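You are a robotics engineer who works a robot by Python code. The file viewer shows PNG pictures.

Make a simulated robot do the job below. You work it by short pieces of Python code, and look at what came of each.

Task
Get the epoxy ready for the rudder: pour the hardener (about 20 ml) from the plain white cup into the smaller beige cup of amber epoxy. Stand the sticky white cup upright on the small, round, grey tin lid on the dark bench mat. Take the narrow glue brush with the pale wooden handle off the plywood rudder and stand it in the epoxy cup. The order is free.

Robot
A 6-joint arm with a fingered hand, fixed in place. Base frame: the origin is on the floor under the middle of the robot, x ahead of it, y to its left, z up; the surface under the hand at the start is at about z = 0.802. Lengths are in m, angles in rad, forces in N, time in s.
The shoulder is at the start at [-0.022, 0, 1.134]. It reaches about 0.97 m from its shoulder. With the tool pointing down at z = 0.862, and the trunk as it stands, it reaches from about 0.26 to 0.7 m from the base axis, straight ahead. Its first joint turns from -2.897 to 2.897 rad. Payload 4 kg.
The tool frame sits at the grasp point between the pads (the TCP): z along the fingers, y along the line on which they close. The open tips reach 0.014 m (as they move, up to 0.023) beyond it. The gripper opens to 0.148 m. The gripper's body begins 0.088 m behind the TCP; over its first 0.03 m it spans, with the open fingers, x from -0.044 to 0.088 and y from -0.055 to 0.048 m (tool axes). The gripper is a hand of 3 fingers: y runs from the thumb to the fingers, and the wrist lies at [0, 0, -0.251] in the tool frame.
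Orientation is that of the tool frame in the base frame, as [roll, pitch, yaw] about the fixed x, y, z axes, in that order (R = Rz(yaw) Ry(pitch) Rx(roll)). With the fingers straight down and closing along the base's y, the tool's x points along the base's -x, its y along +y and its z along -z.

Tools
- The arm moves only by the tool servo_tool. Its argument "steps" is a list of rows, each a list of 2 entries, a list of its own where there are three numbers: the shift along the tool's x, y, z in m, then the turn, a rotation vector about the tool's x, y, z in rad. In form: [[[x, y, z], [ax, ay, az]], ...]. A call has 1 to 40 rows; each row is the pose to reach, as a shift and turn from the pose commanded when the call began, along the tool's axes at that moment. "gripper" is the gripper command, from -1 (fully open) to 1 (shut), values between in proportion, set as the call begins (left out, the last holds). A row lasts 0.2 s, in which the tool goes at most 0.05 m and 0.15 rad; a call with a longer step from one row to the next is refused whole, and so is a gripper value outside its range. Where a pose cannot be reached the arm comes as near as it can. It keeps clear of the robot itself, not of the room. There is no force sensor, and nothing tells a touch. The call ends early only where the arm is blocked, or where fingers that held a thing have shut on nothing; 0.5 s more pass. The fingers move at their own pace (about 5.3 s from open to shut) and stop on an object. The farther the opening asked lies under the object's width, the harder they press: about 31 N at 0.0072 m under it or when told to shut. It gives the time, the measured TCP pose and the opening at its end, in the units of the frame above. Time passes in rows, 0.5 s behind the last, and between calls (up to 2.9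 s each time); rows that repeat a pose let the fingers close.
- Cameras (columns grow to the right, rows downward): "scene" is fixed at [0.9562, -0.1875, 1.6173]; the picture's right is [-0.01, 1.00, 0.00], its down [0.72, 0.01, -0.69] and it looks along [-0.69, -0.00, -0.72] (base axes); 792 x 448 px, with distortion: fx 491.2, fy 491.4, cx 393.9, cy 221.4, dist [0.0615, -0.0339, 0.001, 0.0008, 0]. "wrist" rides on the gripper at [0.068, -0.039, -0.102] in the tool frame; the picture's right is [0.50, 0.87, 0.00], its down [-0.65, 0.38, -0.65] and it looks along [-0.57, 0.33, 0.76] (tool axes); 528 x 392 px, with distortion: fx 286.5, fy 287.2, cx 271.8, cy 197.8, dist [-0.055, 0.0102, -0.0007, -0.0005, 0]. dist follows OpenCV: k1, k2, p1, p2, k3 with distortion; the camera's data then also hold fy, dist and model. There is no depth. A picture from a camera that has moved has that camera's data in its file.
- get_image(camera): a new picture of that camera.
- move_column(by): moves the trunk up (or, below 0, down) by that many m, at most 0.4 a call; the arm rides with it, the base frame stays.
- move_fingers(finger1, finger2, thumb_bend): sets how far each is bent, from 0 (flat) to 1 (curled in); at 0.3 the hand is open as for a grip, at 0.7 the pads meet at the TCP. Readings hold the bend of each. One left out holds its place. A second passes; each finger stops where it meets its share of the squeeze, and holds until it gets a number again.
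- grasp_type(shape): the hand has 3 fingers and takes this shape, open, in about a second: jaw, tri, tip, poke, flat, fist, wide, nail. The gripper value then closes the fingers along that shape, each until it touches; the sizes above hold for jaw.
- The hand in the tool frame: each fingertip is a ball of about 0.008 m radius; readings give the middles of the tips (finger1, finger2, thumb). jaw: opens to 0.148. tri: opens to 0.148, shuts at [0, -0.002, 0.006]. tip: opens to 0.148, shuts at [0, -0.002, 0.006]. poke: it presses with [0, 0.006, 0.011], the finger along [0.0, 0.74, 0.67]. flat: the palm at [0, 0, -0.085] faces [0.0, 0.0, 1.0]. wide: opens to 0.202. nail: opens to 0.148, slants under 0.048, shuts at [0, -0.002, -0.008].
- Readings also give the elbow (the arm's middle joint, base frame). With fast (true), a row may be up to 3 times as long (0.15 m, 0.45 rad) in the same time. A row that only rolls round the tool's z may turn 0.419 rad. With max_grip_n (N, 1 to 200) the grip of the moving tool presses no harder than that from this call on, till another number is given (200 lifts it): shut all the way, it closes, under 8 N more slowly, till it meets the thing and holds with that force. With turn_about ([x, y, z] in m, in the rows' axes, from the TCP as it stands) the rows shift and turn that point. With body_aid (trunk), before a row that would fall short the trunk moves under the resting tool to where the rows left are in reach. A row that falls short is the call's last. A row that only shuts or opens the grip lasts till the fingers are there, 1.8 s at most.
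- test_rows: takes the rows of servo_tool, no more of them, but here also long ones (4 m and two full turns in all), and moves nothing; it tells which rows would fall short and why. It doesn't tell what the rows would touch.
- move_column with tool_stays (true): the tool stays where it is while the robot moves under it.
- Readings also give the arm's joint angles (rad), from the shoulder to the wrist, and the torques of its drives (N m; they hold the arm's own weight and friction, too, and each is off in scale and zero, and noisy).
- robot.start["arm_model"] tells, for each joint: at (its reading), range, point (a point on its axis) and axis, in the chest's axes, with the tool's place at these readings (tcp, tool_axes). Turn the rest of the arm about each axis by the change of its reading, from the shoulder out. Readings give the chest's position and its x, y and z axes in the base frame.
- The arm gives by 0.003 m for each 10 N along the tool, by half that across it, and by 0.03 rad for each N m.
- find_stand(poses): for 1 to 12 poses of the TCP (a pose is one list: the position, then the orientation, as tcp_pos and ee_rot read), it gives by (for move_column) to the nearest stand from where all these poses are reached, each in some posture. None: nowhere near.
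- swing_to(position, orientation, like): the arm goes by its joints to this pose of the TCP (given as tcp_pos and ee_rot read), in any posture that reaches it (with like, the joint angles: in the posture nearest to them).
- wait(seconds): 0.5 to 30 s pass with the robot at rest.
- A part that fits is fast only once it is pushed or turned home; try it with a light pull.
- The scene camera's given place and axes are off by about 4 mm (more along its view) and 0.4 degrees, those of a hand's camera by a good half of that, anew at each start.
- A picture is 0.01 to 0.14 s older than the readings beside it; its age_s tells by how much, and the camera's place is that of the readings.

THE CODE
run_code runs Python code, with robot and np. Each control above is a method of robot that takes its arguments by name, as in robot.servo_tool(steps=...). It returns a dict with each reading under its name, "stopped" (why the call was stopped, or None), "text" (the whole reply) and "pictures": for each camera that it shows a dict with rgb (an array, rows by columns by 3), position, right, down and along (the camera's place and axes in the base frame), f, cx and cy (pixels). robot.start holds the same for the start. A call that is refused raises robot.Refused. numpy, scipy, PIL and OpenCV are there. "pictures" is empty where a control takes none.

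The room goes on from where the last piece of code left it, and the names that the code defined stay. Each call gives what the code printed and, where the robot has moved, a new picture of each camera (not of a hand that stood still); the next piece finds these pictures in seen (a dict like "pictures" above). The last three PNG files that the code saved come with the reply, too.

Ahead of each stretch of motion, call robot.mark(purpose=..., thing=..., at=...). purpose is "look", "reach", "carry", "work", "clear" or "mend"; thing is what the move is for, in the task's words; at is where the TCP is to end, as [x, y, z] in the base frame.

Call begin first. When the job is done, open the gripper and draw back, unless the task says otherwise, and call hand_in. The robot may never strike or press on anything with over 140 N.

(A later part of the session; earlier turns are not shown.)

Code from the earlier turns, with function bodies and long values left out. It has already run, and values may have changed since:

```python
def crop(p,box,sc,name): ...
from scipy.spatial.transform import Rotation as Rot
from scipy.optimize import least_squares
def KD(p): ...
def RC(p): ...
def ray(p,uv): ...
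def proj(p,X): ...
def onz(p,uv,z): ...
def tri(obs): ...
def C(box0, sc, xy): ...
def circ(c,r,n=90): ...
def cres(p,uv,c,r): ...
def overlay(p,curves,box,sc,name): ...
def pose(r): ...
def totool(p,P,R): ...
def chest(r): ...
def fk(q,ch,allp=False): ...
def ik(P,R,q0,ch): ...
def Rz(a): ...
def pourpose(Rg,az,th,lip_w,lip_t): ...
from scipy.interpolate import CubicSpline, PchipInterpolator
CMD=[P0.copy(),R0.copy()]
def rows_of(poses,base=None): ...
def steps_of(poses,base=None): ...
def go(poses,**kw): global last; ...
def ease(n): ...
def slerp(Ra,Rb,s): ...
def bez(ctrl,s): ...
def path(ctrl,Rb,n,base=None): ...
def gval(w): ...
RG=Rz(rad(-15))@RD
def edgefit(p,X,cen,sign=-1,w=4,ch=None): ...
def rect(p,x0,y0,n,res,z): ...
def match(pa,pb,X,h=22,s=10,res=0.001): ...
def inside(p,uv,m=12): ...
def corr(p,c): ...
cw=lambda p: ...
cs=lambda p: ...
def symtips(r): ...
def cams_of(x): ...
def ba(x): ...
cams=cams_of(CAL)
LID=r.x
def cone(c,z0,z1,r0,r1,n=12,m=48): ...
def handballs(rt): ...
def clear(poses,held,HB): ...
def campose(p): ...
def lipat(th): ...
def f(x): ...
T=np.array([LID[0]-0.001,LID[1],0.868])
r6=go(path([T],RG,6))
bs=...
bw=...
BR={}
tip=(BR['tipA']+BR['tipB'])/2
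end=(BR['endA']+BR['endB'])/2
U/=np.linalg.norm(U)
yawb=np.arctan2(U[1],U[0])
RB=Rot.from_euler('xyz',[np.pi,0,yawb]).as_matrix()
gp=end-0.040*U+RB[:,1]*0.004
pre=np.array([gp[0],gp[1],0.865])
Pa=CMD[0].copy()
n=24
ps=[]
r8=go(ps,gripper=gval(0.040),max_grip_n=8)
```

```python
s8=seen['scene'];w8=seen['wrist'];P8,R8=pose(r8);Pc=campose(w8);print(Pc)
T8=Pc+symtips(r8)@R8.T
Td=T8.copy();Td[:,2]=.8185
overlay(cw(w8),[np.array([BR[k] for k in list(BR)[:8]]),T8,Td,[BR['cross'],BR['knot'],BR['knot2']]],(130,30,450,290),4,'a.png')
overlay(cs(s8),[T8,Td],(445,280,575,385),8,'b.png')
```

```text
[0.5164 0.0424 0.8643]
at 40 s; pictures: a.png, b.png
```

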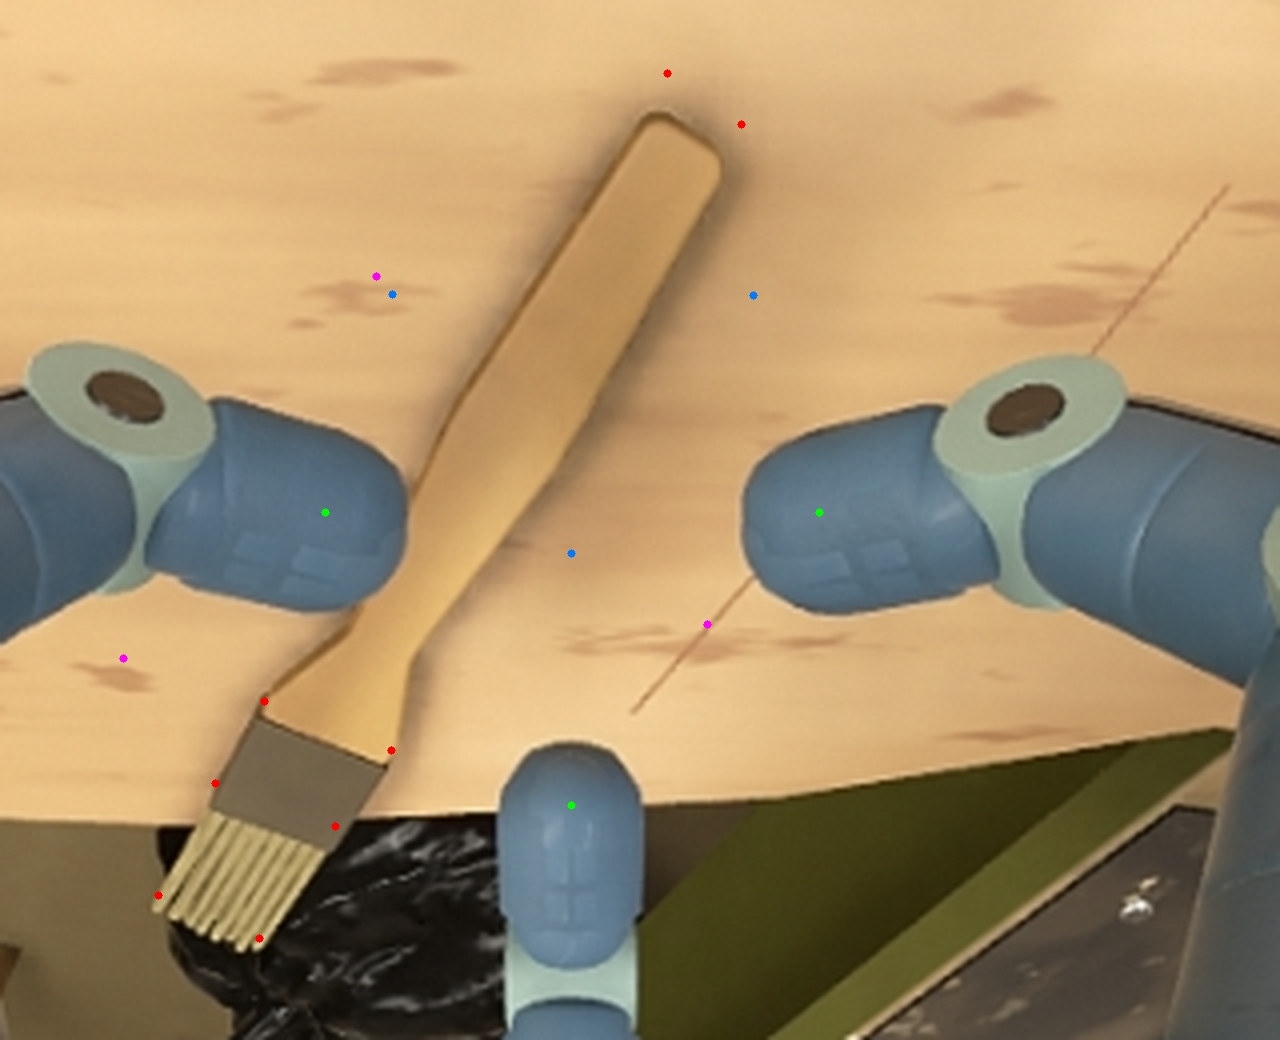

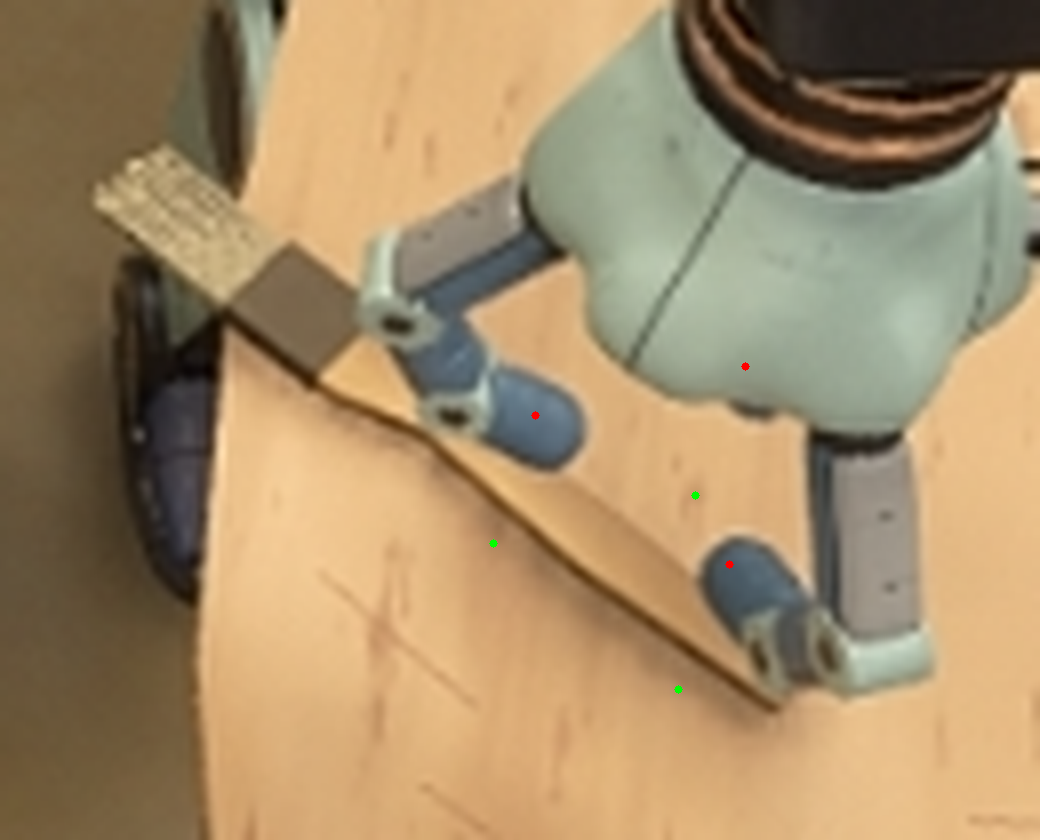

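```python
b8={n:C((130,30),4,uv) for n,uv in dict(tipA=(154,912),tipB=(258,951),fA=(211,808),fB=(335,851),fC=(386,766),fD=(260,716),endA=(650,108),endB=(729,159),cross=(690,645),knot=(116,677),knot2=(358,297)).items()}
swap=dict(tipA='tipB',tipB='tipA',fA='fB',fB='fA',fC='fD',fD='fC',endA='endB',endB='endA')
B2={}
for n in bs:
    X,e=tri([(cams['s0'],bs[n]),(cams['w0'],bw[n]),(cw(w8),b8[swap.get(n,n)])]);X2,_=tri([(cams['w0'],bw[n]),(cw(w8),b8[swap.get(n,n)])]);B2[n]=X;print(n,X,X2,e)
for z in (.819,.821):
  print(z)
  for n,uv in dict(endL=(645,122),endR=(723,168),midL=(458,408),midR=(560,462),neckL=(350,628),neckR=(414,655),fL=(260,716),fR=(386,766),tipL=(154,912),tipR=(258,951)).items():
    print(n,RB.T@(onz(cw(w8),C((130,30),4,uv),z)-Pc))
```

```text
tipA [ 0.4165 -0.0671  0.8193] [ 0.4159 -0.0684  0.8195] [array([-0.6, -0.3]), array([0.2, 0.4]), array([ 0.3, -1.2])]
tipB [ 0.4017 -0.0487  0.8193] [ 0.4007 -0.0498  0.8199] [array([-0.4, -0.7]), array([-0. ,  0.4]), array([ 0.8, -1.5])]
fA [ 0.4468 -0.0386  0.8199] [ 0.4455 -0.0404  0.8204] [array([-0.8, -0.8]), array([-0.1,  0.7]), array([ 0.2, -2.2])]
fB [ 0.4292 -0.0211  0.8199] [ 0.4279 -0.0227  0.8206] [array([-0.6, -1. ]), array([-0.1,  0.5]), array([ 1. , -2.3])]
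fC [ 0.4483 -0.0021  0.8204] [ 0.4475 -0.0028  0.821 ] [array([-0.3, -0.7]), array([-0.2,  0.2]), array([ 0.9, -1.4])]
fD [ 0.4654 -0.0196  0.8202] [ 0.4646 -0.0204  0.8207] [array([-0.4, -0.7]), array([-0. ,  0.2]), array([ 0.9, -1.5])]
endA [0.5451 0.0694 0.8183] [0.5438 0.0682 0.8195] [array([-0.8, -1. ]), array([-0.2, -0. ]), array([ 2.1, -3.7])]
endB [0.5372 0.0777 0.8183] [0.5357 0.0766 0.82  ] [array([-0.6, -1.3]), array([-0.3, -0.2]), array([ 2.9, -3.9])]
cross [ 0.5254 -0.0119  0.8125] [ 0.5241 -0.013   0.8135] [array([-0.6, -1.2]), array([ 0.2, -0.1]), array([ 2.8, -2.1])]
knot [0.4234 0.008  0.8134] [0.4224 0.007  0.814 ] [array([-0.4, -0.8]), array([-0. ,  0.3]), array([ 1.4, -1.7])]
knot2 [0.4924 0.0619 0.813 ] [0.4917 0.0607 0.8133] [array([-0.9, -0.5]), array([0.8, 0.1]), array([ 3. , -2.2])]
0.819
endL [ 0.0359 -0.0105  0.0453]
endR [0.0362 0.0009 0.0453]
midL [-0.0106 -0.0128  0.0453]
midR [-0.0109  0.0043  0.0453]
neckL [-0.0559 -0.0103  0.0453]
neckR [-0.0558  0.0015  0.0453]
fL [-0.0827 -0.0163  0.0453]
fR [-0.0828  0.0084  0.0453]
tipL [-0.1485 -0.0162  0.0453]
tipR [-0.1502  0.0078  0.0453]
0.821
endL [ 0.0363 -0.0108  0.0433]
endR [0.0366 0.0004 0.0433]
midL [-0.0095 -0.0132  0.0433]
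midR [-0.0098  0.0038  0.0433]
neckL [-0.0543 -0.0107  0.0433]
neckR [-0.0542  0.0009  0.0433]
fL [-0.0807 -0.0166  0.0433]
fR [-0.0808  0.0078  0.0433]
tipL [-0.1456 -0.0165  0.0433]
tipR [-0.1473  0.0071  0.0433]
at 40 s; pictures: none, as the robot has not moved
```

```python
GB=CMD[0]+RB@np.array([-0.002,0.0015,0]);GB[2]=0.8115
robot.mark(purpose='reach',thing='glue brush',at=list(map(float,GB)))
r9=go(path([[GB[0],GB[1],0.83],GB],RB,7))
print(campose(r9['pictures']['wrist']) if r9['pictures'] else None)
```

```text
time_s: 41.9
tcp_pos: [0.5168, 0.0417, 0.813]
ee_rot: [-3.136, 0.003, 0.785]
width: 0.0404
shape: nail
bend: [0.63, 0.64, 0.52]
fingertips: [[0.0246, 0.0141, -0.0084], [-0.0239, 0.0147, -0.0086], [-0.0004, -0.0283, -0.0075]]
joint angles: [-0.075, 0.792, 0.0, 1.644, -0.012, 0.585, 0.869]
joint torques: [0.09, -24.48, -0.96, -3.57, -0.04, -0.04, -0.04]
elbow: [0.2986, 0.0214, 1.3318]
joints allow a turn about the tool's z of: [2.094, -3.84]
trunk travel left (down, up): [-0.282, 0.034]
chest position: [-0.0529, -0.0005, 1.1364]
chest axes: [[0.9923, 0.0, -0.1238], [0.0, 1.0, 0.0], [0.1238, 0.0, 0.9923]]
stopped None err [ 0.0006 -0.0001  0.0015] [0.0018 0.0061 0.0026]
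None
at 42 s; pictures: scene, wrist
```

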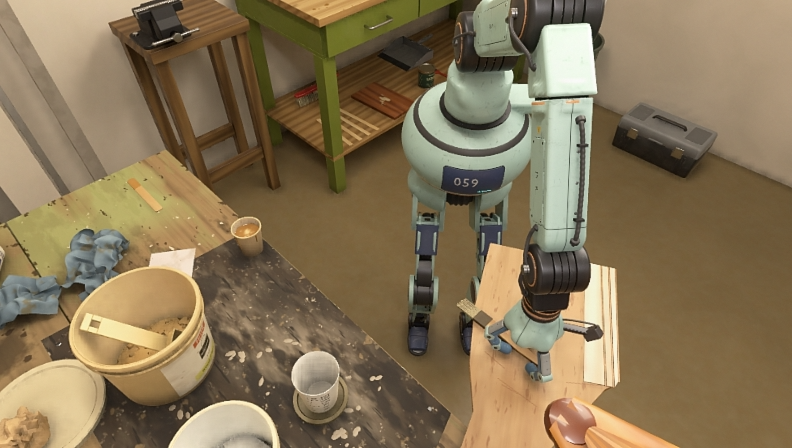

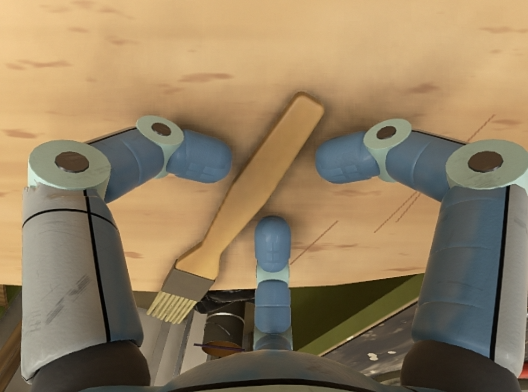

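```python
s9=seen['scene'];w9=seen['wrist'];P9,R9=pose(r9);Pc9=campose(w9);print(Pc9)
for rr in (r8,r9): print('fk',fk(np.array(rr['joint angles']),chest(rr))[0]+[.0011,.0007,.0013])
zs=[]
for uv in [(225,47),(380,55),(386,106),(219,104),(88,93),(115,37),(35,106),(38,47),(430,12),(303,190),(380,213),(455,82),(290,205)]:
    X=onz(cw(w8),np.array(uv,float),.812)
    u2,sc=match(cw(w8),cw(w9),X,h=24,s=12,res=.0005)
    if u2 is not None and sc>.8:
        Q,e=tri([(cw(w8),np.array(uv,float)),(cw(w9),u2)]);print(uv,round(float(sc),2),Q,e)
crop(w9,(130,70,450,340),4,'a.png');crop(s9,(470,310,580,395),9,'b.png')
```

```text
[0.5174 0.0413 0.8115]
fk [0.5164 0.044  0.8651]
fk [0.5173 0.0416 0.8134]
(225, 47) 0.95 [0.5003 0.0851 0.7954] [array([-0.3, -0.2]), array([0.4, 0.3])]
(303, 190) 0.9 [ 0.5241 -0.0184  0.8056] [array([ 0.9, -0.1]), array([-1.2,  0.1])]
(380, 213) 0.97 [ 0.577  -0.0561  0.8067] [array([-1. ,  0.3]), array([ 1.2, -0.3])]
at 42 s; pictures: a.png, b.png
```

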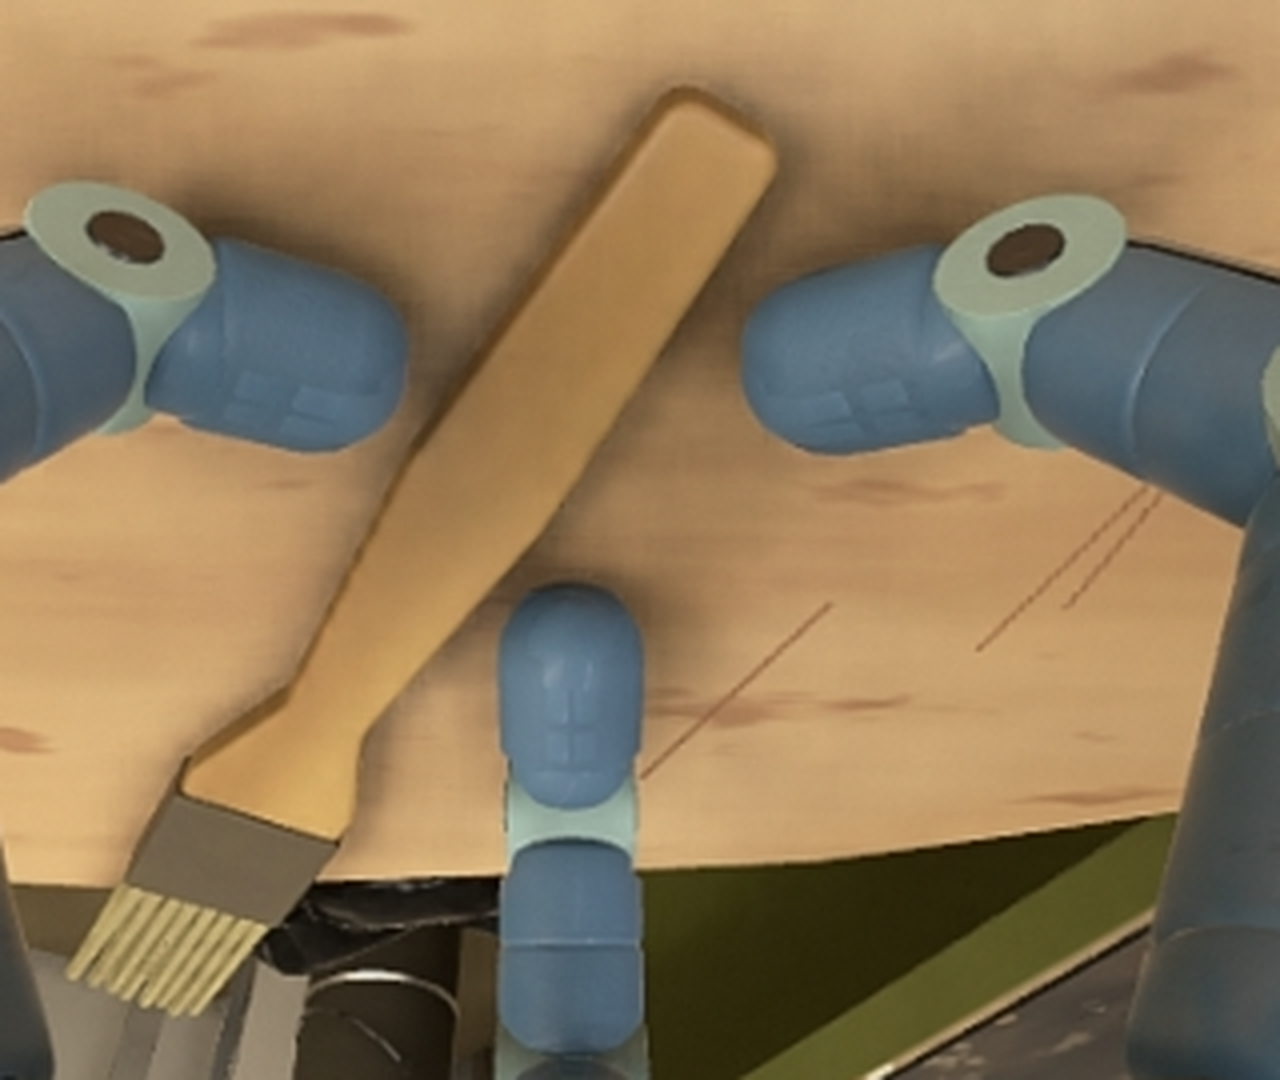

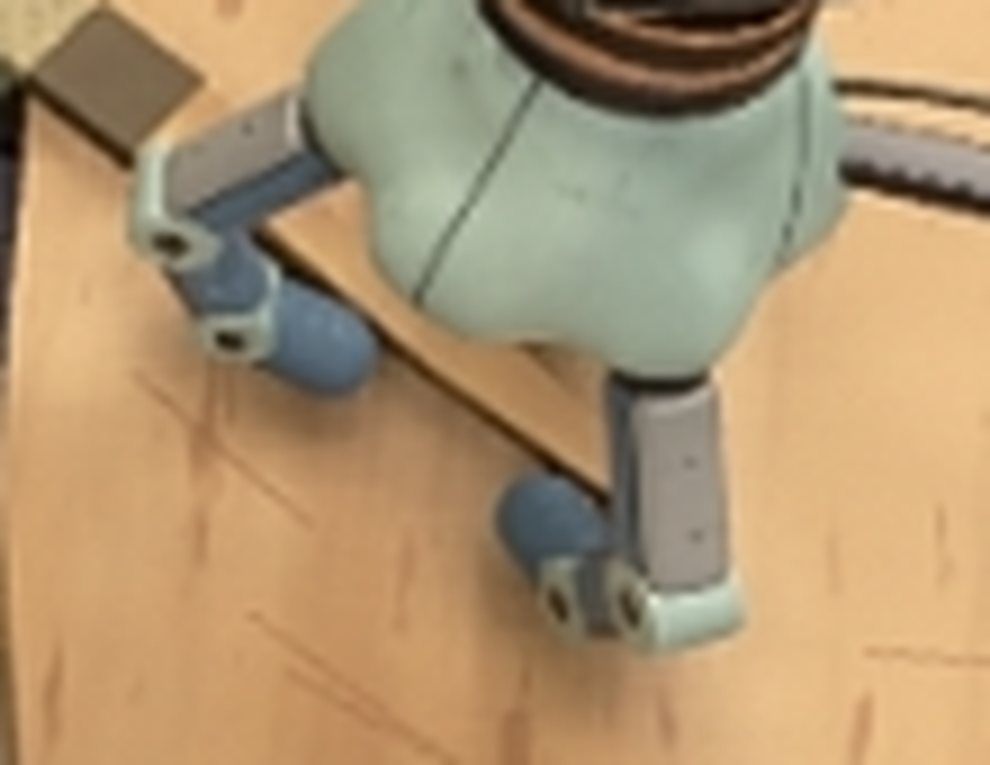

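```python
pairs=dict(l1a=((831,603),(313,526)),l1b=((641,779),(135,372)),l2a=((977,651),(250,612)),l3a=((1065,609),(287,668)),cross=((712,712),(205,438)),knot=((865,490),(405,555)),fA=((278,925),(30,72)),fB=((126,886),(105,6)),fC=((180,795),(203,78)),fD=((337,843),(130,150)))
for n,(a,b_) in pairs.items():
    print(n,tri([(cw(w9),C((130,70),4,a)),(cs(s9),C((470,310),9,b_))]))
print('tips')
for a,b_ in(((822,368),(543,520)),((571,648),(330,348))): print(tri([(cw(w9),C((130,70),4,a)),(cs(s9),C((470,310),9,b_))]))
print(Pc9+symtips(r9)@R9.T)
for n,a,b_ in(('l1b',(641,779),(632,713)),('fD',(337,843),(386,766)),('fC',(180,795),(260,716)),('neck',(362,735),(414,655)),('kn',(305,28),(385,70)),('kn2',(1175,73),(1005,102)),('kn3',(1100,797),(1005,735))):
    print(n,tri([(cw(w9),C((130,70),4,a)),(cw(w8),C((130,30),4,b_))]))
```

```text
l1a (array([0.5438, 0.0065, 0.8123]), [array([ 2.2, -2. ]), array([-0.4, -0.8])])
l1b (array([ 0.512 , -0.0235,  0.8125]), [array([ 1.3, -1. ]), array([-0.1, -0.6])])
l2a (array([ 0.5617, -0.0083,  0.8119]), [array([ 1.9, -1.7]), array([-0.4, -0.7])])
l3a (array([ 0.573 , -0.003 ,  0.8121]), [array([ 1.8, -1.6]), array([-0.4, -0.7])])
cross (array([ 0.5252, -0.0115,  0.8117]), [array([ 2. , -1.6]), array([-0.3, -0.8])])
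knot (array([0.5496, 0.0235, 0.8116]), [array([ 1.9, -1.8]), array([-0.4, -0.7])])
fA (array([ 0.4478, -0.0378,  0.8195]), [array([ 0.6, -0.3]), array([ 0. , -0.2])])
fB (array([ 0.431 , -0.02  ,  0.8201]), [array([ 1.7, -0.8]), array([ 0.1, -0.5])])
fC (array([ 0.4489, -0.0019,  0.8193]), [array([ 0.5, -0.2]), array([ 0. , -0.1])])
fD (array([ 0.4658, -0.0192,  0.8188]), [array([ 0.6, -0.4]), array([ 0. , -0.2])])
tips
(array([0.5463, 0.0486, 0.8206]), [array([ 3. , -3.1]), array([-0.6, -0.9])])
(array([0.5109, 0.0144, 0.8199]), [array([ 0.9, -0.7]), array([-0.1, -0.3])])
[[0.5447 0.0486 0.8195]
 [0.5101 0.014  0.8196]
 [0.4974 0.0613 0.8198]]
l1b (array([ 0.5091, -0.0319,  0.8067]), [array([-0.7,  0. ]), array([ 0.6, -0. ])])
fD (array([ 0.4608, -0.0276,  0.8129]), [array([-0.2, -0. ]), array([0.2, 0. ])])
fC (array([ 0.4433, -0.0086,  0.8138]), [array([-0.3, -0.1]), array([0.3, 0.1])])
neck (array([ 0.4761, -0.0012,  0.8148]), [array([0.2, 0. ]), array([-0.1, -0. ])])
kn (array([0.5004, 0.0844, 0.7931]), [array([0.1, 0. ]), array([-0., -0.])])
kn2 (array([0.5799, 0.0652, 0.8133]), [array([-2. ,  2.3]), array([ 1.3, -1.8])])
kn3 (array([ 0.5789, -0.0541,  0.8087]), [array([-1.5,  0.5]), array([ 1.2, -0.5])])
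at 42 s; pictures: none, as the robot has not moved
```

```python
GB=CMD[0].copy();GB[2]=0.8095
robot.mark(purpose='reach',thing='glue brush',at=list(map(float,GB)))
r=go([(GB,RB)])
r10=go([(GB,RB)],gripper=1.0,max_grip_n=5)
```

```text
time_s: 42.4
tcp_pos: [0.5174, 0.0405, 0.8109]
ee_rot: [-3.136, 0.001, 0.785]
width: 0.0405
shape: nail
bend: [0.63, 0.64, 0.52]
fingertips: [[0.0243, 0.0141, -0.0084], [-0.0238, 0.0147, -0.0087], [-0.0004, -0.0283, -0.0075]]
joint angles: [-0.073, 0.794, 0.0, 1.646, -0.01, 0.581, 0.867]
joint torques: [0.56, -22.88, -1.29, -3.6, 0.02, -0.08, -0.05]
elbow: [0.2989, 0.0199, 1.3303]
joints allow a turn about the tool's z of: [2.094, -3.84]
trunk travel left (down, up): [-0.282, 0.034]
chest position: [-0.053, -0.0005, 1.1364]
chest axes: [[0.9923, 0.0, -0.1237], [0.0, 1.0, 0.0], [0.1237, 0.0, 0.9923]]
stopped None err [ 0.0012 -0.0013  0.0014] [0.0033 0.0047 0.0026]
time_s: 44.9
tcp_pos: [0.5172, 0.0404, 0.8107]
ee_rot: [-3.136, 0.003, 0.785]
width: 0.0188
shape: nail
bend: [0.73, 0.72, 0.56]
fingertips: [[0.0098, 0.0073, -0.009], [-0.0125, 0.0082, -0.0096], [-0.0004, -0.0211, -0.0086]]
joint angles: [-0.073, 0.794, 0.0, 1.646, -0.01, 0.581, 0.867]
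joint torques: [0.03, -22.78, -0.49, -4.0, -0.09, -0.01, 0.0]
elbow: [0.2989, 0.0199, 1.3303]
joints allow a turn about the tool's z of: [2.094, -3.84]
trunk travel left (down, up): [-0.282, 0.034]
chest position: [-0.053, -0.0005, 1.1364]
chest axes: [[0.9923, 0.0, -0.1237], [0.0, 1.0, 0.0], [0.1237, 0.0, 0.9923]]
stopped None err [ 0.001  -0.0014  0.0012] [0.0018 0.0061 0.0026]
at 45 s; pictures: scene, wrist
```

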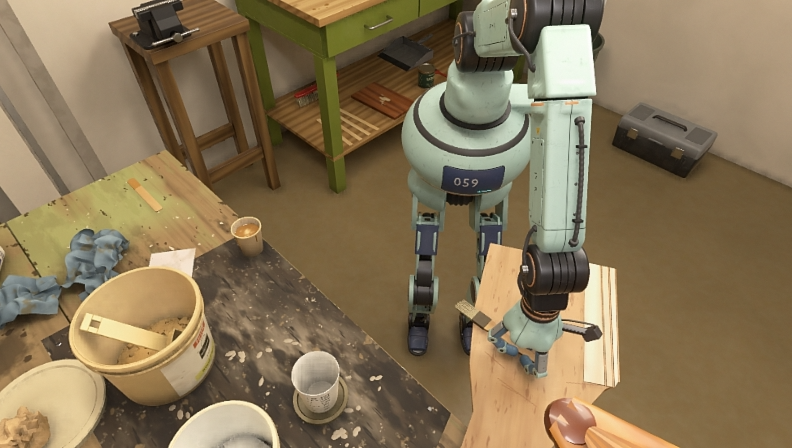

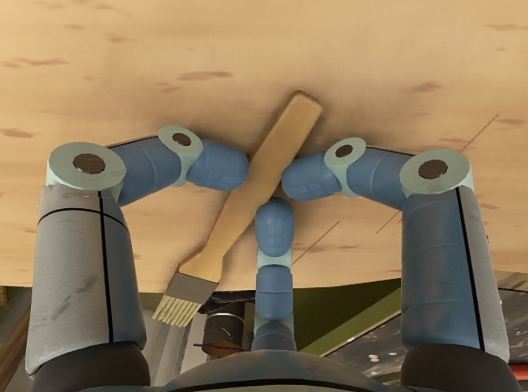

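```python
w10=seen['wrist'];s10=seen['scene']
robot.mark(purpose='carry',thing='glue brush to the epoxy cup',at=[float(GB[0]),float(GB[1]),0.86])
r11=go([(GB+[0,0,z],RB) for z in (.004,.011,.019,.027,.035,.043,.05)])
```

```text
time_s: 46.6
tcp_pos: [0.515, 0.0406, 0.8606]
ee_rot: [-3.137, 0.001, 0.785]
width: 0.0174
shape: nail
bend: [0.73, 0.73, 0.56]
fingertips: [[0.0084, 0.007, -0.0087], [-0.0122, 0.0067, -0.0104], [-0.0004, -0.0188, -0.0073]]
joint angles: [-0.073, 0.695, 0.0, 1.669, -0.01, 0.656, 0.866]
joint torques: [-0.13, -23.17, -1.25, -4.76, -0.05, 0.1, 0.04]
elbow: [0.2755, 0.0215, 1.3612]
joints allow a turn about the tool's z of: [2.094, -3.84]
trunk travel left (down, up): [-0.282, 0.034]
chest position: [-0.053, -0.0005, 1.1364]
chest axes: [[0.9923, 0.0, -0.1237], [0.0, 1.0, 0.0], [0.1237, 0.0, 0.9923]]
stopped None err [-0.0012 -0.0012  0.0011] [0.0025 0.004  0.0026]
at 47 s; pictures: scene, wrist
```

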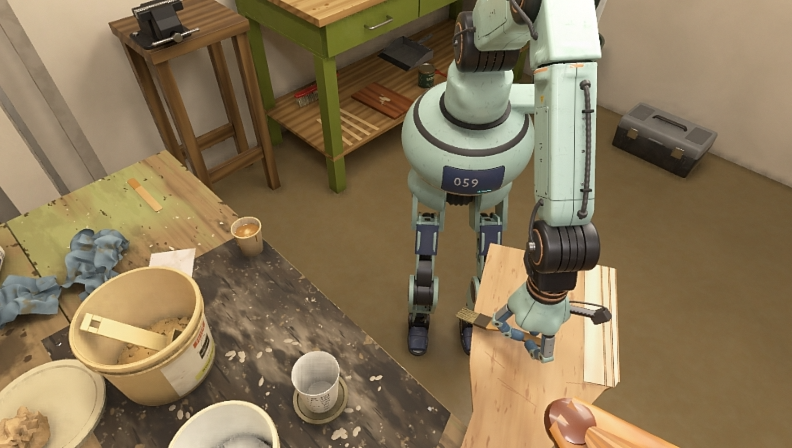

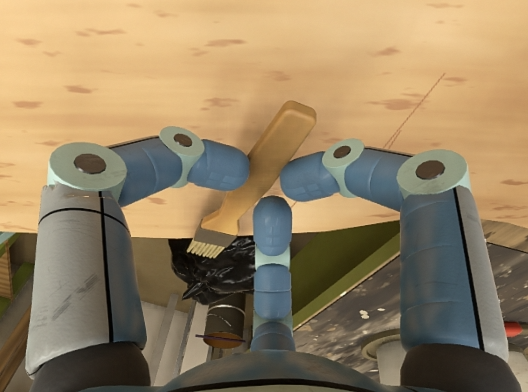

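```python
s11=seen['scene'];w11=seen['wrist'];P11,R11=pose(r11);Pc11=campose(w11)
crop(w11,(160,80,360,280),5.5,'a.png');crop(s11,(445,280,575,380),9,'b.png');crop(w10,(140,80,360,335),4.5,'c.png')
```

```text
at 47 s; pictures: a.png, b.png, c.png
```

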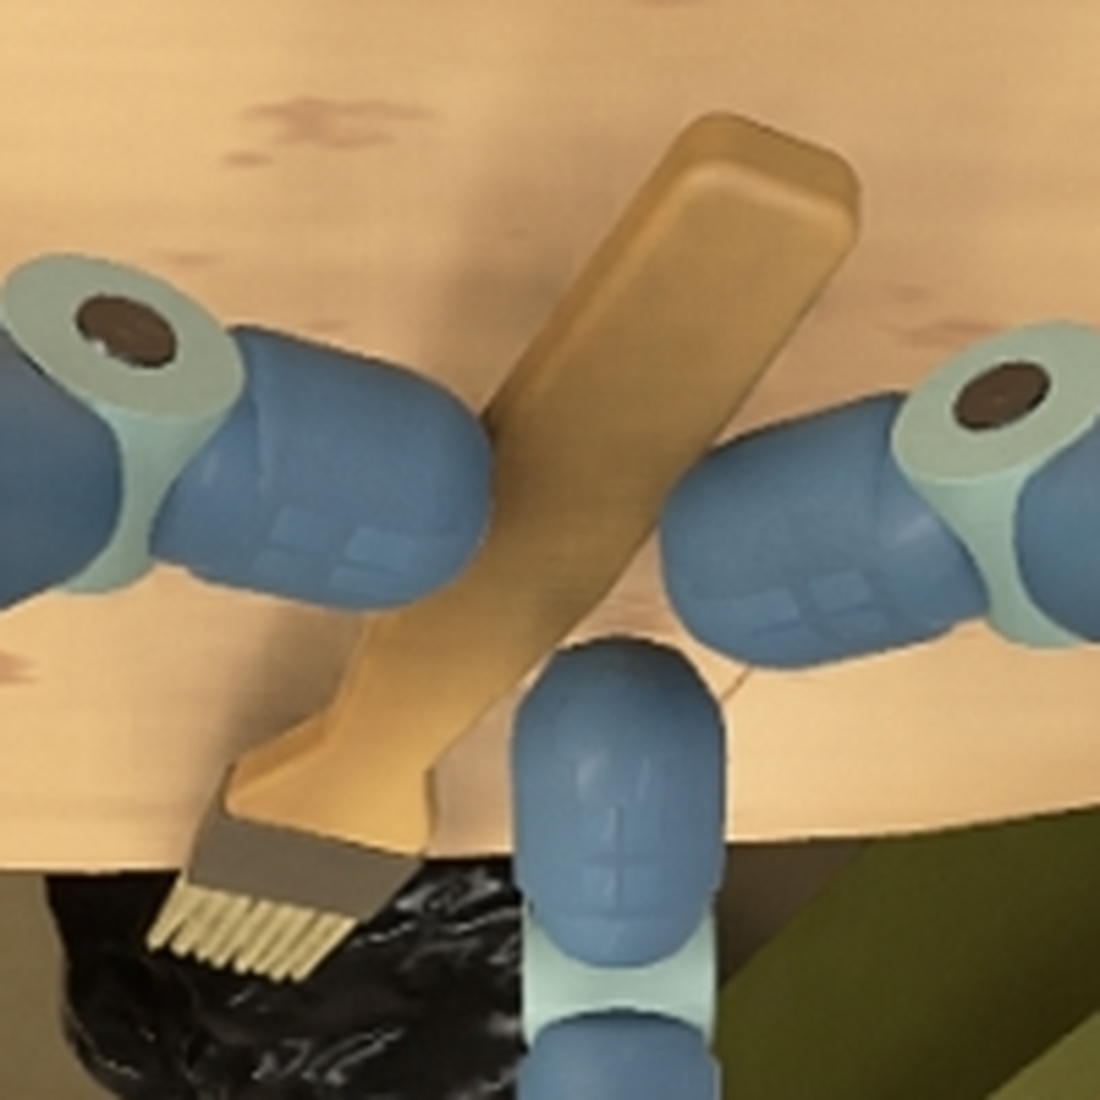

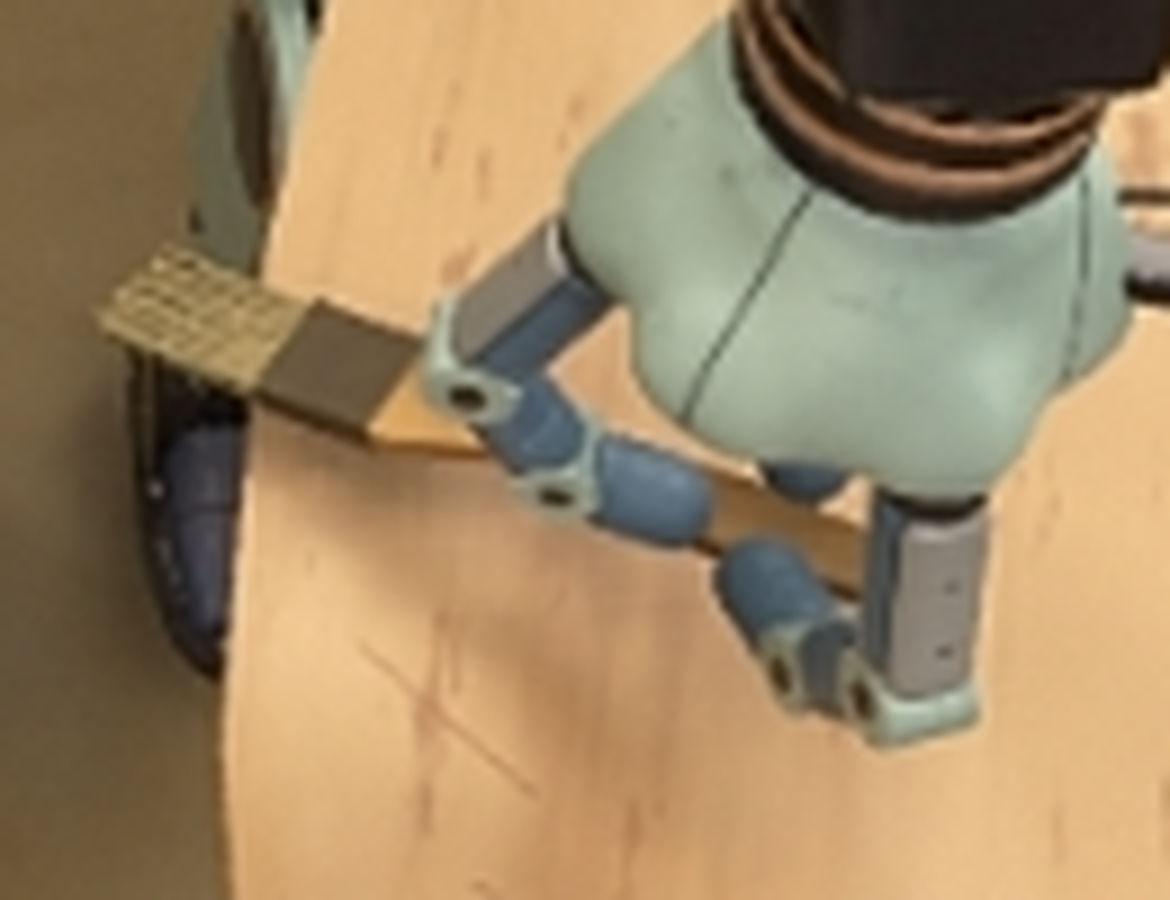

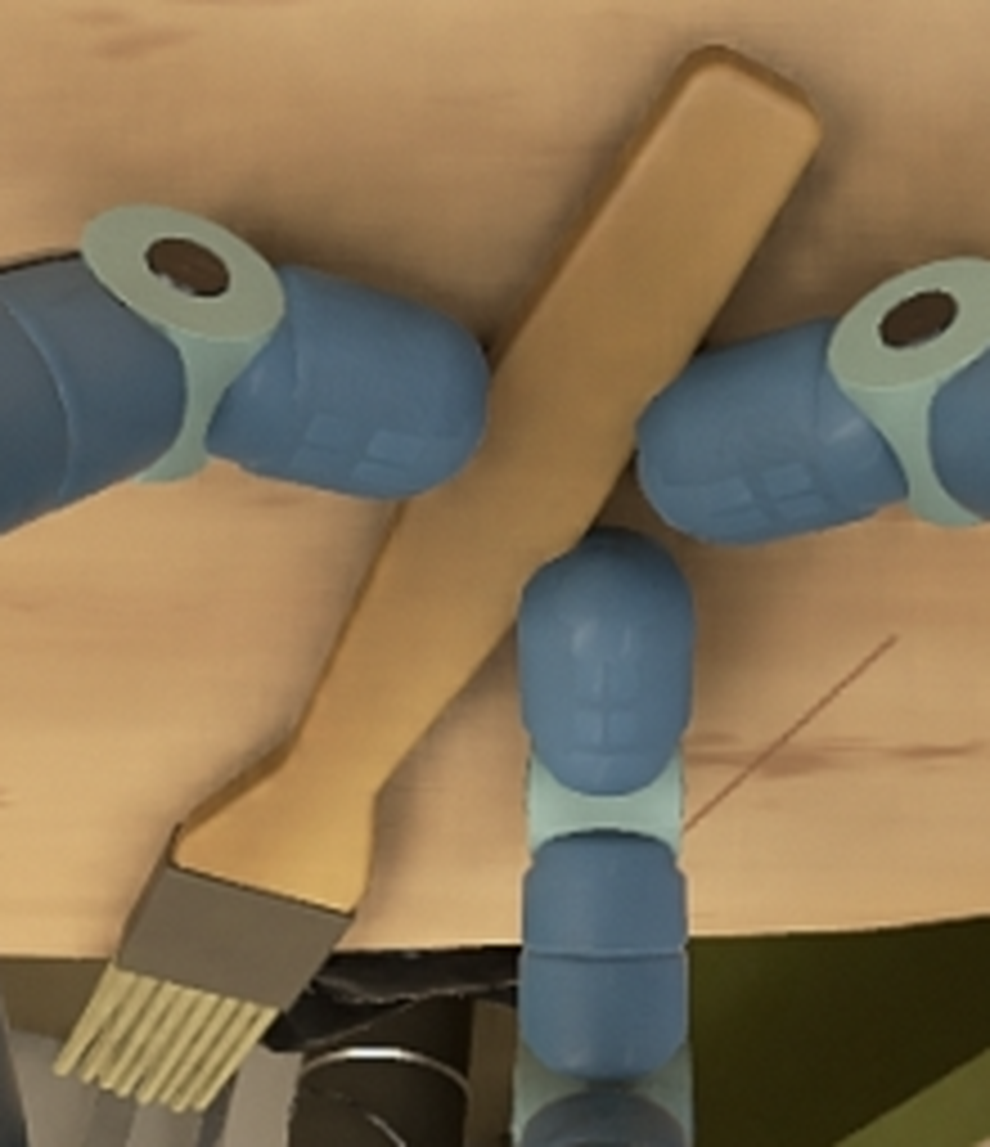

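```python
pairs=dict(tipA=((303,980),(97,318)),tipB=((150,946),(170,246)),fA=((362,922),(256,386)),fB=((186,880),(320,299)),fD=((422,857),(366,428)))
for n,(a,b_) in pairs.items():
    X,e=tri([(cw(w11),C((160,80),5.5,a)),(cs(s11),C((445,280),9,b_))]);print(n,X,R11.T@(X-Pc11),e)
w=robot.get_image(camera='wrist');print(w['text']);crop(w['pictures']['wrist'],(160,80,360,280),5.5,'a.png')
```

```text
tipA [ 0.434  -0.0686  0.8075] [-0.1342  0.021   0.0508] [array([ 0.8, -0.5]), array([-0. , -0.4])]
tipB [ 0.4168 -0.0516  0.8102] [-0.1344 -0.0032  0.0483] [array([ 1.5, -0.9]), array([ 0. , -0.7])]
fA [ 0.4584 -0.0394  0.823 ] [-0.0963  0.0176  0.0353] [array([ 2.4, -1.7]), array([-0.1, -1.2])]
fB [ 0.4392 -0.0239  0.8249] [-0.0989 -0.0069  0.0335] [array([ 1.9, -1.1]), array([-0. , -0.8])]
fD [ 0.4744 -0.02    0.8319] [-0.0713  0.0151  0.0264] [array([ 1.9, -1.4]), array([-0.1, -0.9])]
taken
at 47 s; pictures: a.png
```

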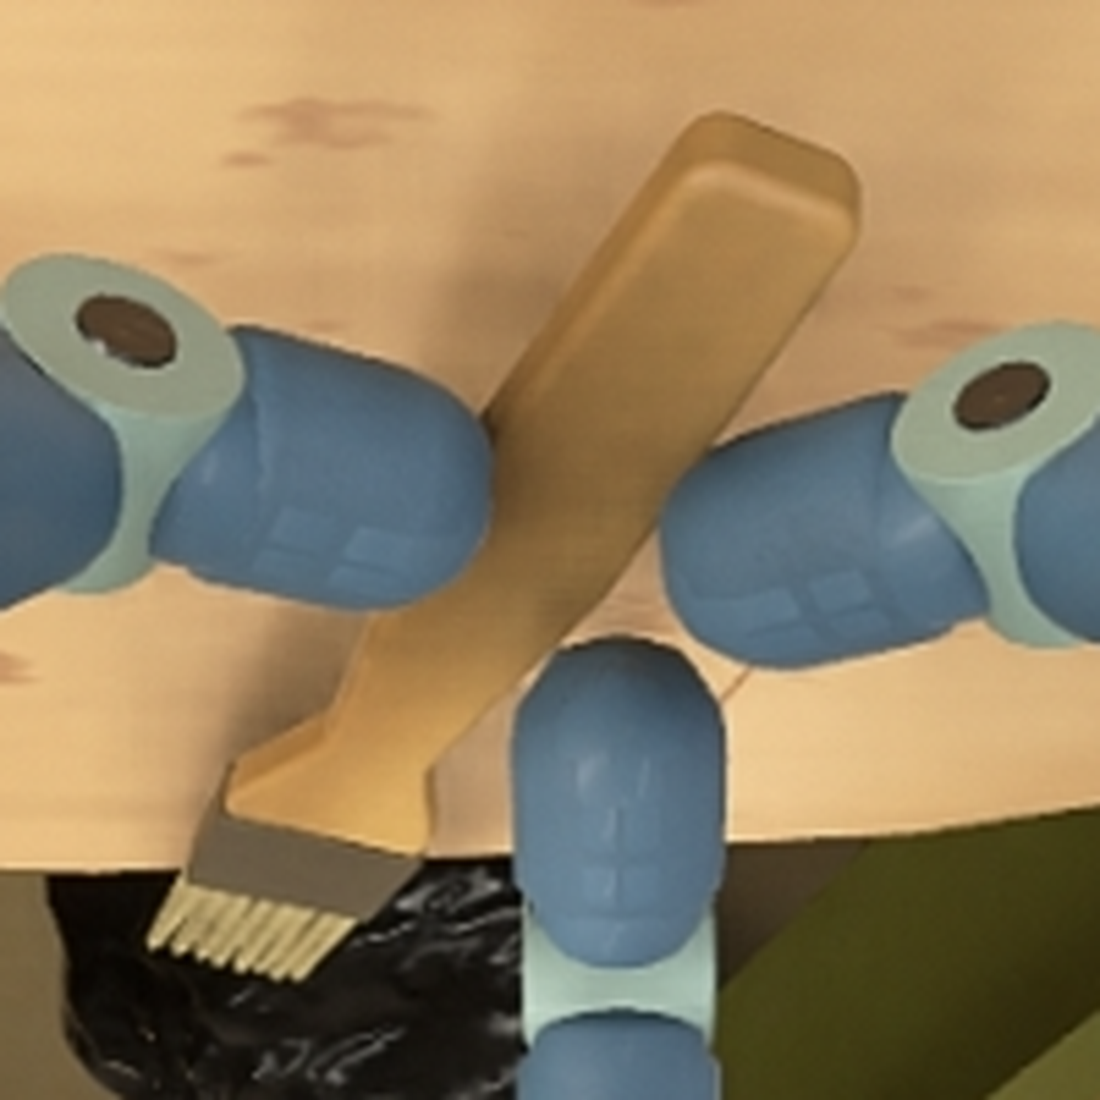

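```python
# brush model from the flat view w9 (top face), then its pose in w11
wt9=totool(cw(w9),Pc9,R9);wt11=totool(cw(w11),Pc11,R11)
f9=dict(eL=(668,105),eR=(777,170),nL=(290,705),nR=(362,735),fC=(180,795),fD=(337,843),fB=(126,886),fA=(278,925),tB=(70,977),tA=(195,1013))
f11=dict(eL=(692,160),eR=(858,232),nL=(325,742),nR=(427,772),fC=(222,812),fD=(422,857),fB=(186,880),fA=(362,922),tB=(150,946),tA=(303,980))
for ztop in (-.005,-.007):
    Mdl=np.array([onz(wt9,C((130,70),4,f9[k]),ztop-(.001 if k[0]=='f' else 0)) for k in f9]);uv=C((160,80),5.5,[f11[k] for k in f9])
    f=lambda x:(proj(wt11,Rot.from_rotvec(x[:3]).apply(Mdl)+x[3:])-uv).ravel()
    r=least_squares(f,[0,.38,0,0,0,0]);Rr=Rot.from_rotvec(r.x[:3])
    print(ztop,r.x,np.abs(r.fun).max());print(Mdl[[0,1,2,3,8,9]]);print('balls in the flat brush frame',Rr.inv().apply(np.array(r11['fingertips'])-r.x[3:]))
    e=Mdl[:2].mean(0)
    for t in (0,.005,.006,.007,.008): print(t,(proj(wt11,Rr.apply(e+[0,0,t])+r.x[3:])-[160,80]+.5)*5.5)
```

```text
-0.005 [ 0.0631  0.3594 -0.1133  0.0026 -0.0007  0.0032] 1.263151954947574
[[ 0.0371 -0.0115 -0.005 ]
 [ 0.0371  0.0005 -0.005 ]
 [-0.0558 -0.0108 -0.005 ]
 [-0.0569  0.0001 -0.005 ]
 [-0.1471 -0.0181 -0.005 ]
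 [-0.1489  0.0056 -0.005 ]]
balls in the flat brush frame [[ 0.0088  0.0079 -0.0098]
 [-0.0097  0.005  -0.0185]
 [ 0.0027 -0.0187 -0.0094]]
0 [776.7307 197.1685]
0.005 [780.7024 138.6845]
0.006 [781.4691 127.36  ]
0.007 [782.2269 116.1555]
0.008 [782.9759 105.0691]
-0.007 [ 0.0631  0.3594 -0.1133  0.0035 -0.0008  0.0036] 1.2612228999400372
[[ 0.0377 -0.012  -0.007 ]
 [ 0.0376 -0.0003 -0.007 ]
 [-0.0534 -0.0114 -0.007 ]
 [-0.0544 -0.0007 -0.007 ]
 [-0.1428 -0.0185 -0.007 ]
 [-0.1446  0.0047 -0.007 ]]
balls in the flat brush frame [[ 0.0081  0.0078 -0.0104]
 [-0.0104  0.0049 -0.0191]
 [ 0.002  -0.0188 -0.01  ]]
0 [776.7299 197.1675]
0.005 [780.782  137.5178]
0.006 [781.5636 125.9752]
0.007 [782.336  114.5573]
0.008 [783.0993 103.2622]
at 47 s; pictures: none, as the robot has not moved
```

```python
Gd=GB+0.008*U;Gd[2]=0.812
robot.mark(purpose='mend',thing='glue brush',at=list(map(float,Gd)))
r12=go(path([Gd+[0,0,.022],Gd],RB,8))
w12=robot.get_image(camera='wrist')['pictures']['wrist']
```

```text
time_s: 48.5
tcp_pos: [0.5216, 0.0466, 0.8153]
ee_rot: [3.139, -0.006, 0.777]
width: 0.018
shape: nail
bend: [0.73, 0.73, 0.56]
fingertips: [[0.0102, 0.0072, -0.0083], [-0.012, 0.0069, -0.0111], [-0.0004, -0.0188, -0.0073]]
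joint angles: [-0.086, 0.794, 0.0, 1.628, -0.016, 0.592, 0.892]
joint torques: [-0.22, -20.43, -1.02, -3.33, 0.29, -0.45, -0.05]
elbow: [0.2981, 0.0226, 1.3331]
joints allow a turn about the tool's z of: [2.094, -3.84]
trunk travel left (down, up): [-0.282, 0.034]
chest position: [-0.0533, -0.0006, 1.1365]
chest axes: [[0.9924, 0.0, -0.1232], [0.0, 1.0, 0.0001], [0.1232, -0.0001, 0.9924]]
stopped None err [-0.0003 -0.0008  0.0033] [ 0.0024 -0.0061 -0.0054]
at 49 s; pictures: scene, wrist
```

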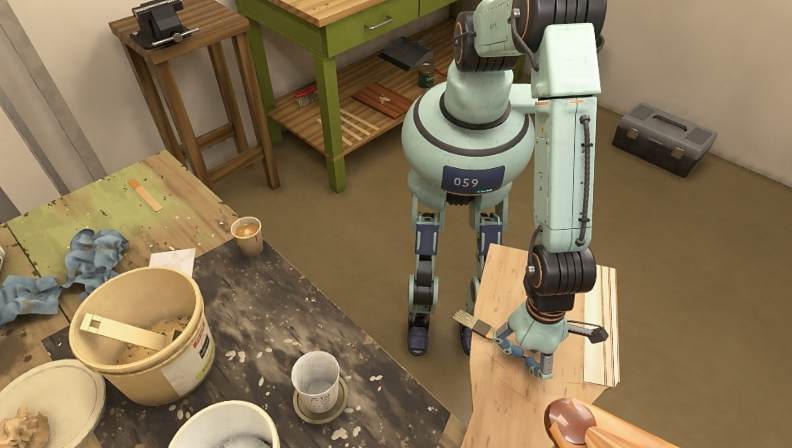

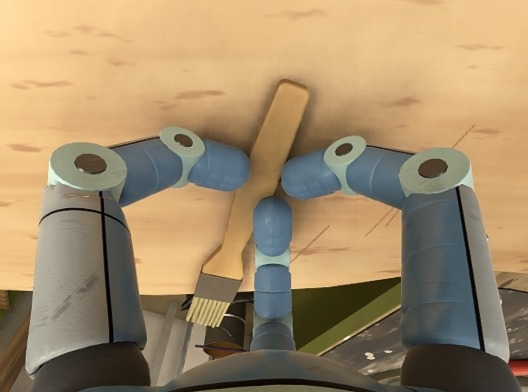

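```python
s12=seen['scene'];w12=seen['wrist'];P12,R12=pose(r12);Pc12=campose(w12)
crop(w12,(150,60,370,340),4,'a.png');crop(s12,(440,290,570,390),9,'b.png')
```

```text
at 49 s; pictures: a.png, b.png
```

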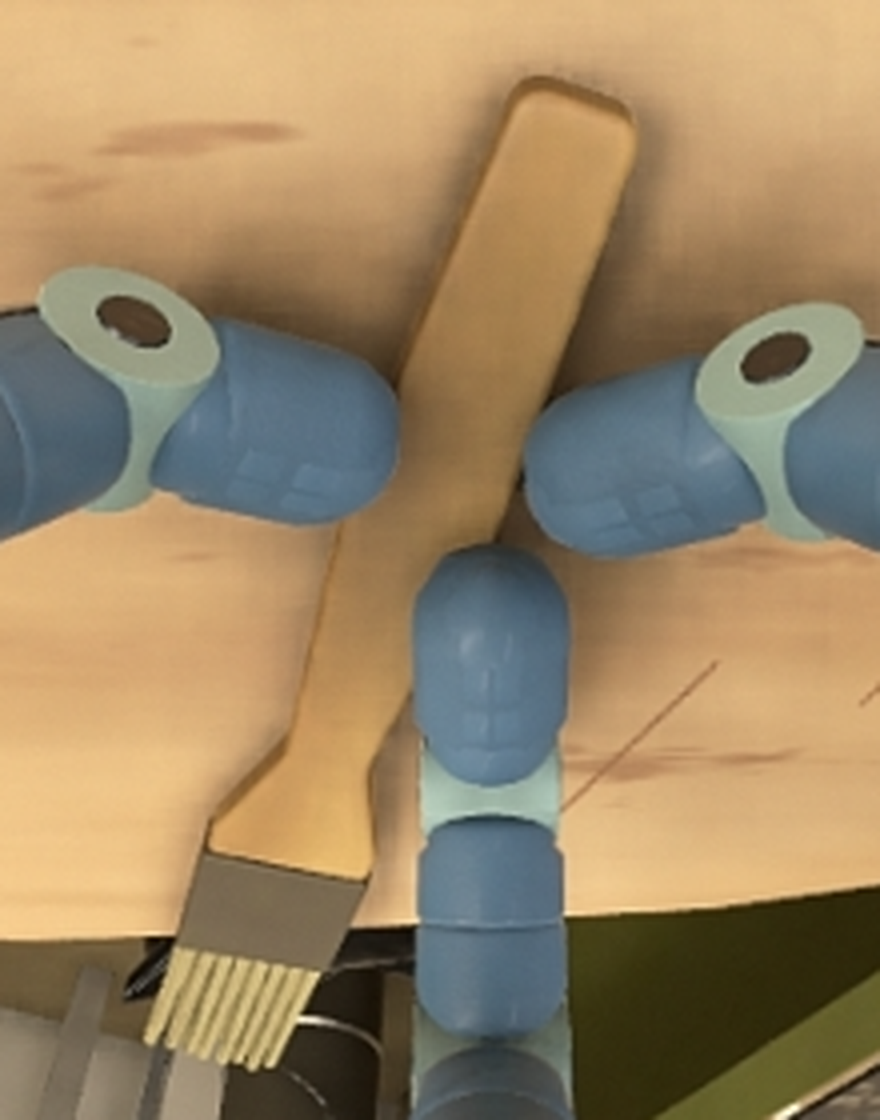

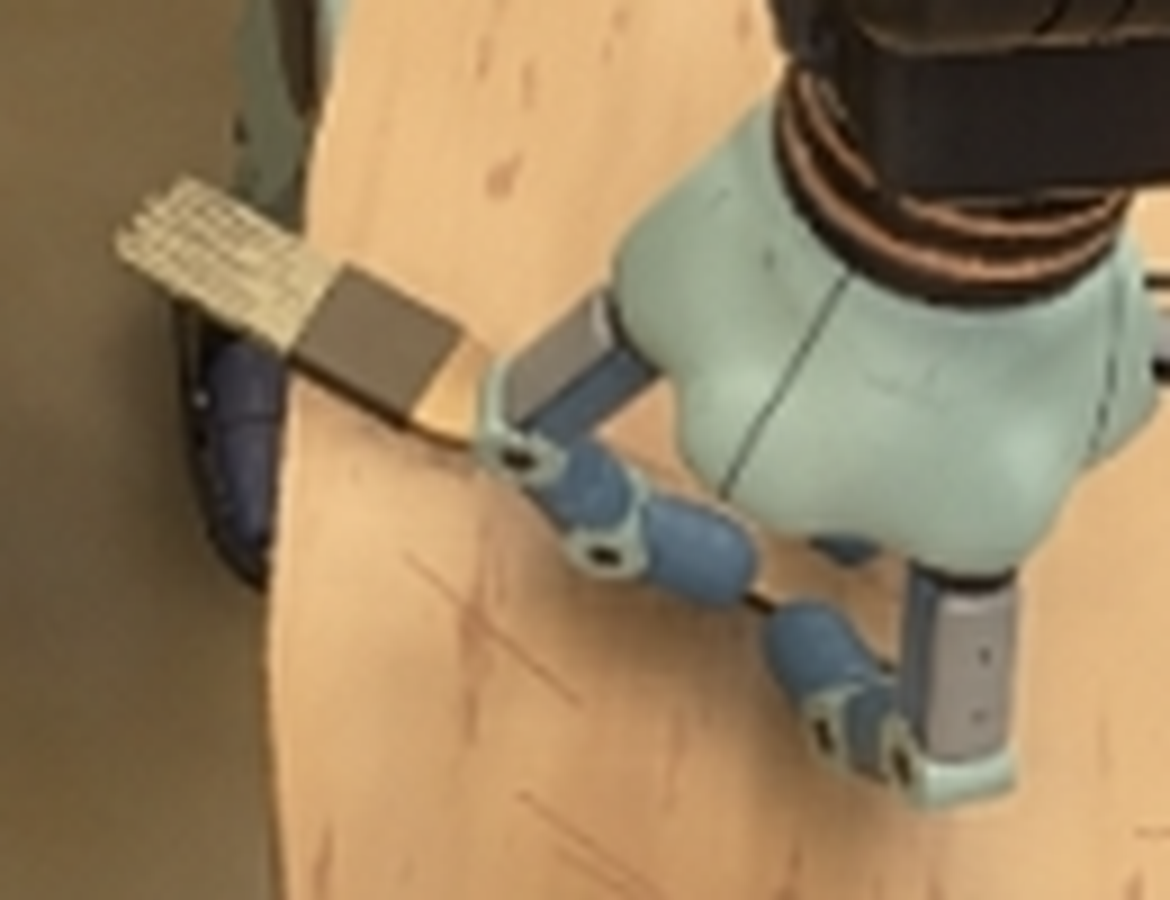

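```python
def brushline(p,box,sc,pts,z=0.819):
    Q=np.array([onz(p,C(box,sc,q),z) for q in pts]);m=(Q[0::2]+Q[1::2])/2
    u=m[0]-m[-1];L=np.linalg.norm(u);u/=L;print(m,L,np.degrees(np.arctan2(u[1],u[0])));return m,u
m,U2=brushline(cw(w12),(150,60),4,[(518,84),(640,124),(290,750),(372,768),(207,850),(366,883),(147,1042),(275,1066)])
print([onz(cs(s12),C((440,290),9,q),.819) for q in((150,208),(318,308),(437,374))])
RB2=Rot.from_euler('xyz',[np.pi,0,np.arctan2(U2[1],U2[0])]).as_matrix()
G2=m[1]+0.020*U2+RB2[:,1]*0.004;G2[2]=0.816;print(G2)
robot.mark(purpose='mend',thing='glue brush',at=[float(G2[0]),float(G2[1]),0.808])
Pa=CMD[0].copy()
ps=[(Pa+[0,0,z],RB) for z in(.001,.002,.003,.004,.007)]
ps+=path([ps[-1][0]+[0,0,.007],G2+[0,0,.009],G2+[0,0,.003]],RB2,6,base=ps[-1])
r13=go(ps,gripper=gval(0.046))
```

```text
[[ 0.5397  0.0852  0.819 ]
 [ 0.4886  0.0091  0.819 ]
 [ 0.4734 -0.0129  0.819 ]
 [ 0.4367 -0.0657  0.819 ]] 0.18268348278024438 55.68784862402557
[array([ 0.4374, -0.0683,  0.819 ]), array([ 0.4613, -0.0356,  0.819 ]), array([ 0.4766, -0.013 ,  0.819 ])]
[0.5032 0.0233 0.816 ]
time_s: 51.7
tcp_pos: [0.504, 0.0224, 0.82]
ee_rot: [-3.139, -0.004, 0.969]
width: 0.0479
shape: nail
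bend: [0.62, 0.61, 0.49]
fingertips: [[0.0263, 0.0161, -0.0077], [-0.0268, 0.0164, -0.0078], [0.0007, -0.0318, -0.008]]
joint angles: [-0.04, 0.752, 0.0, 1.709, -0.002, 0.557, 0.642]
joint torques: [0.05, -22.51, -1.01, -4.21, -0.19, 0.08, 0.13]
elbow: [0.2866, 0.0124, 1.345]
joints allow a turn about the tool's z of: [2.269, -3.665]
trunk travel left (down, up): [-0.282, 0.034]
chest position: [-0.0529, -0.0005, 1.1364]
chest axes: [[0.9923, 0.0, -0.1238], [0.0, 1.0, 0.0], [0.1238, 0.0, 0.9923]]
stopped None err [ 0.0008 -0.0009  0.001 ] [ 0.0048 -0.0001 -0.0029]
at 52 s; pictures: scene, wrist
```

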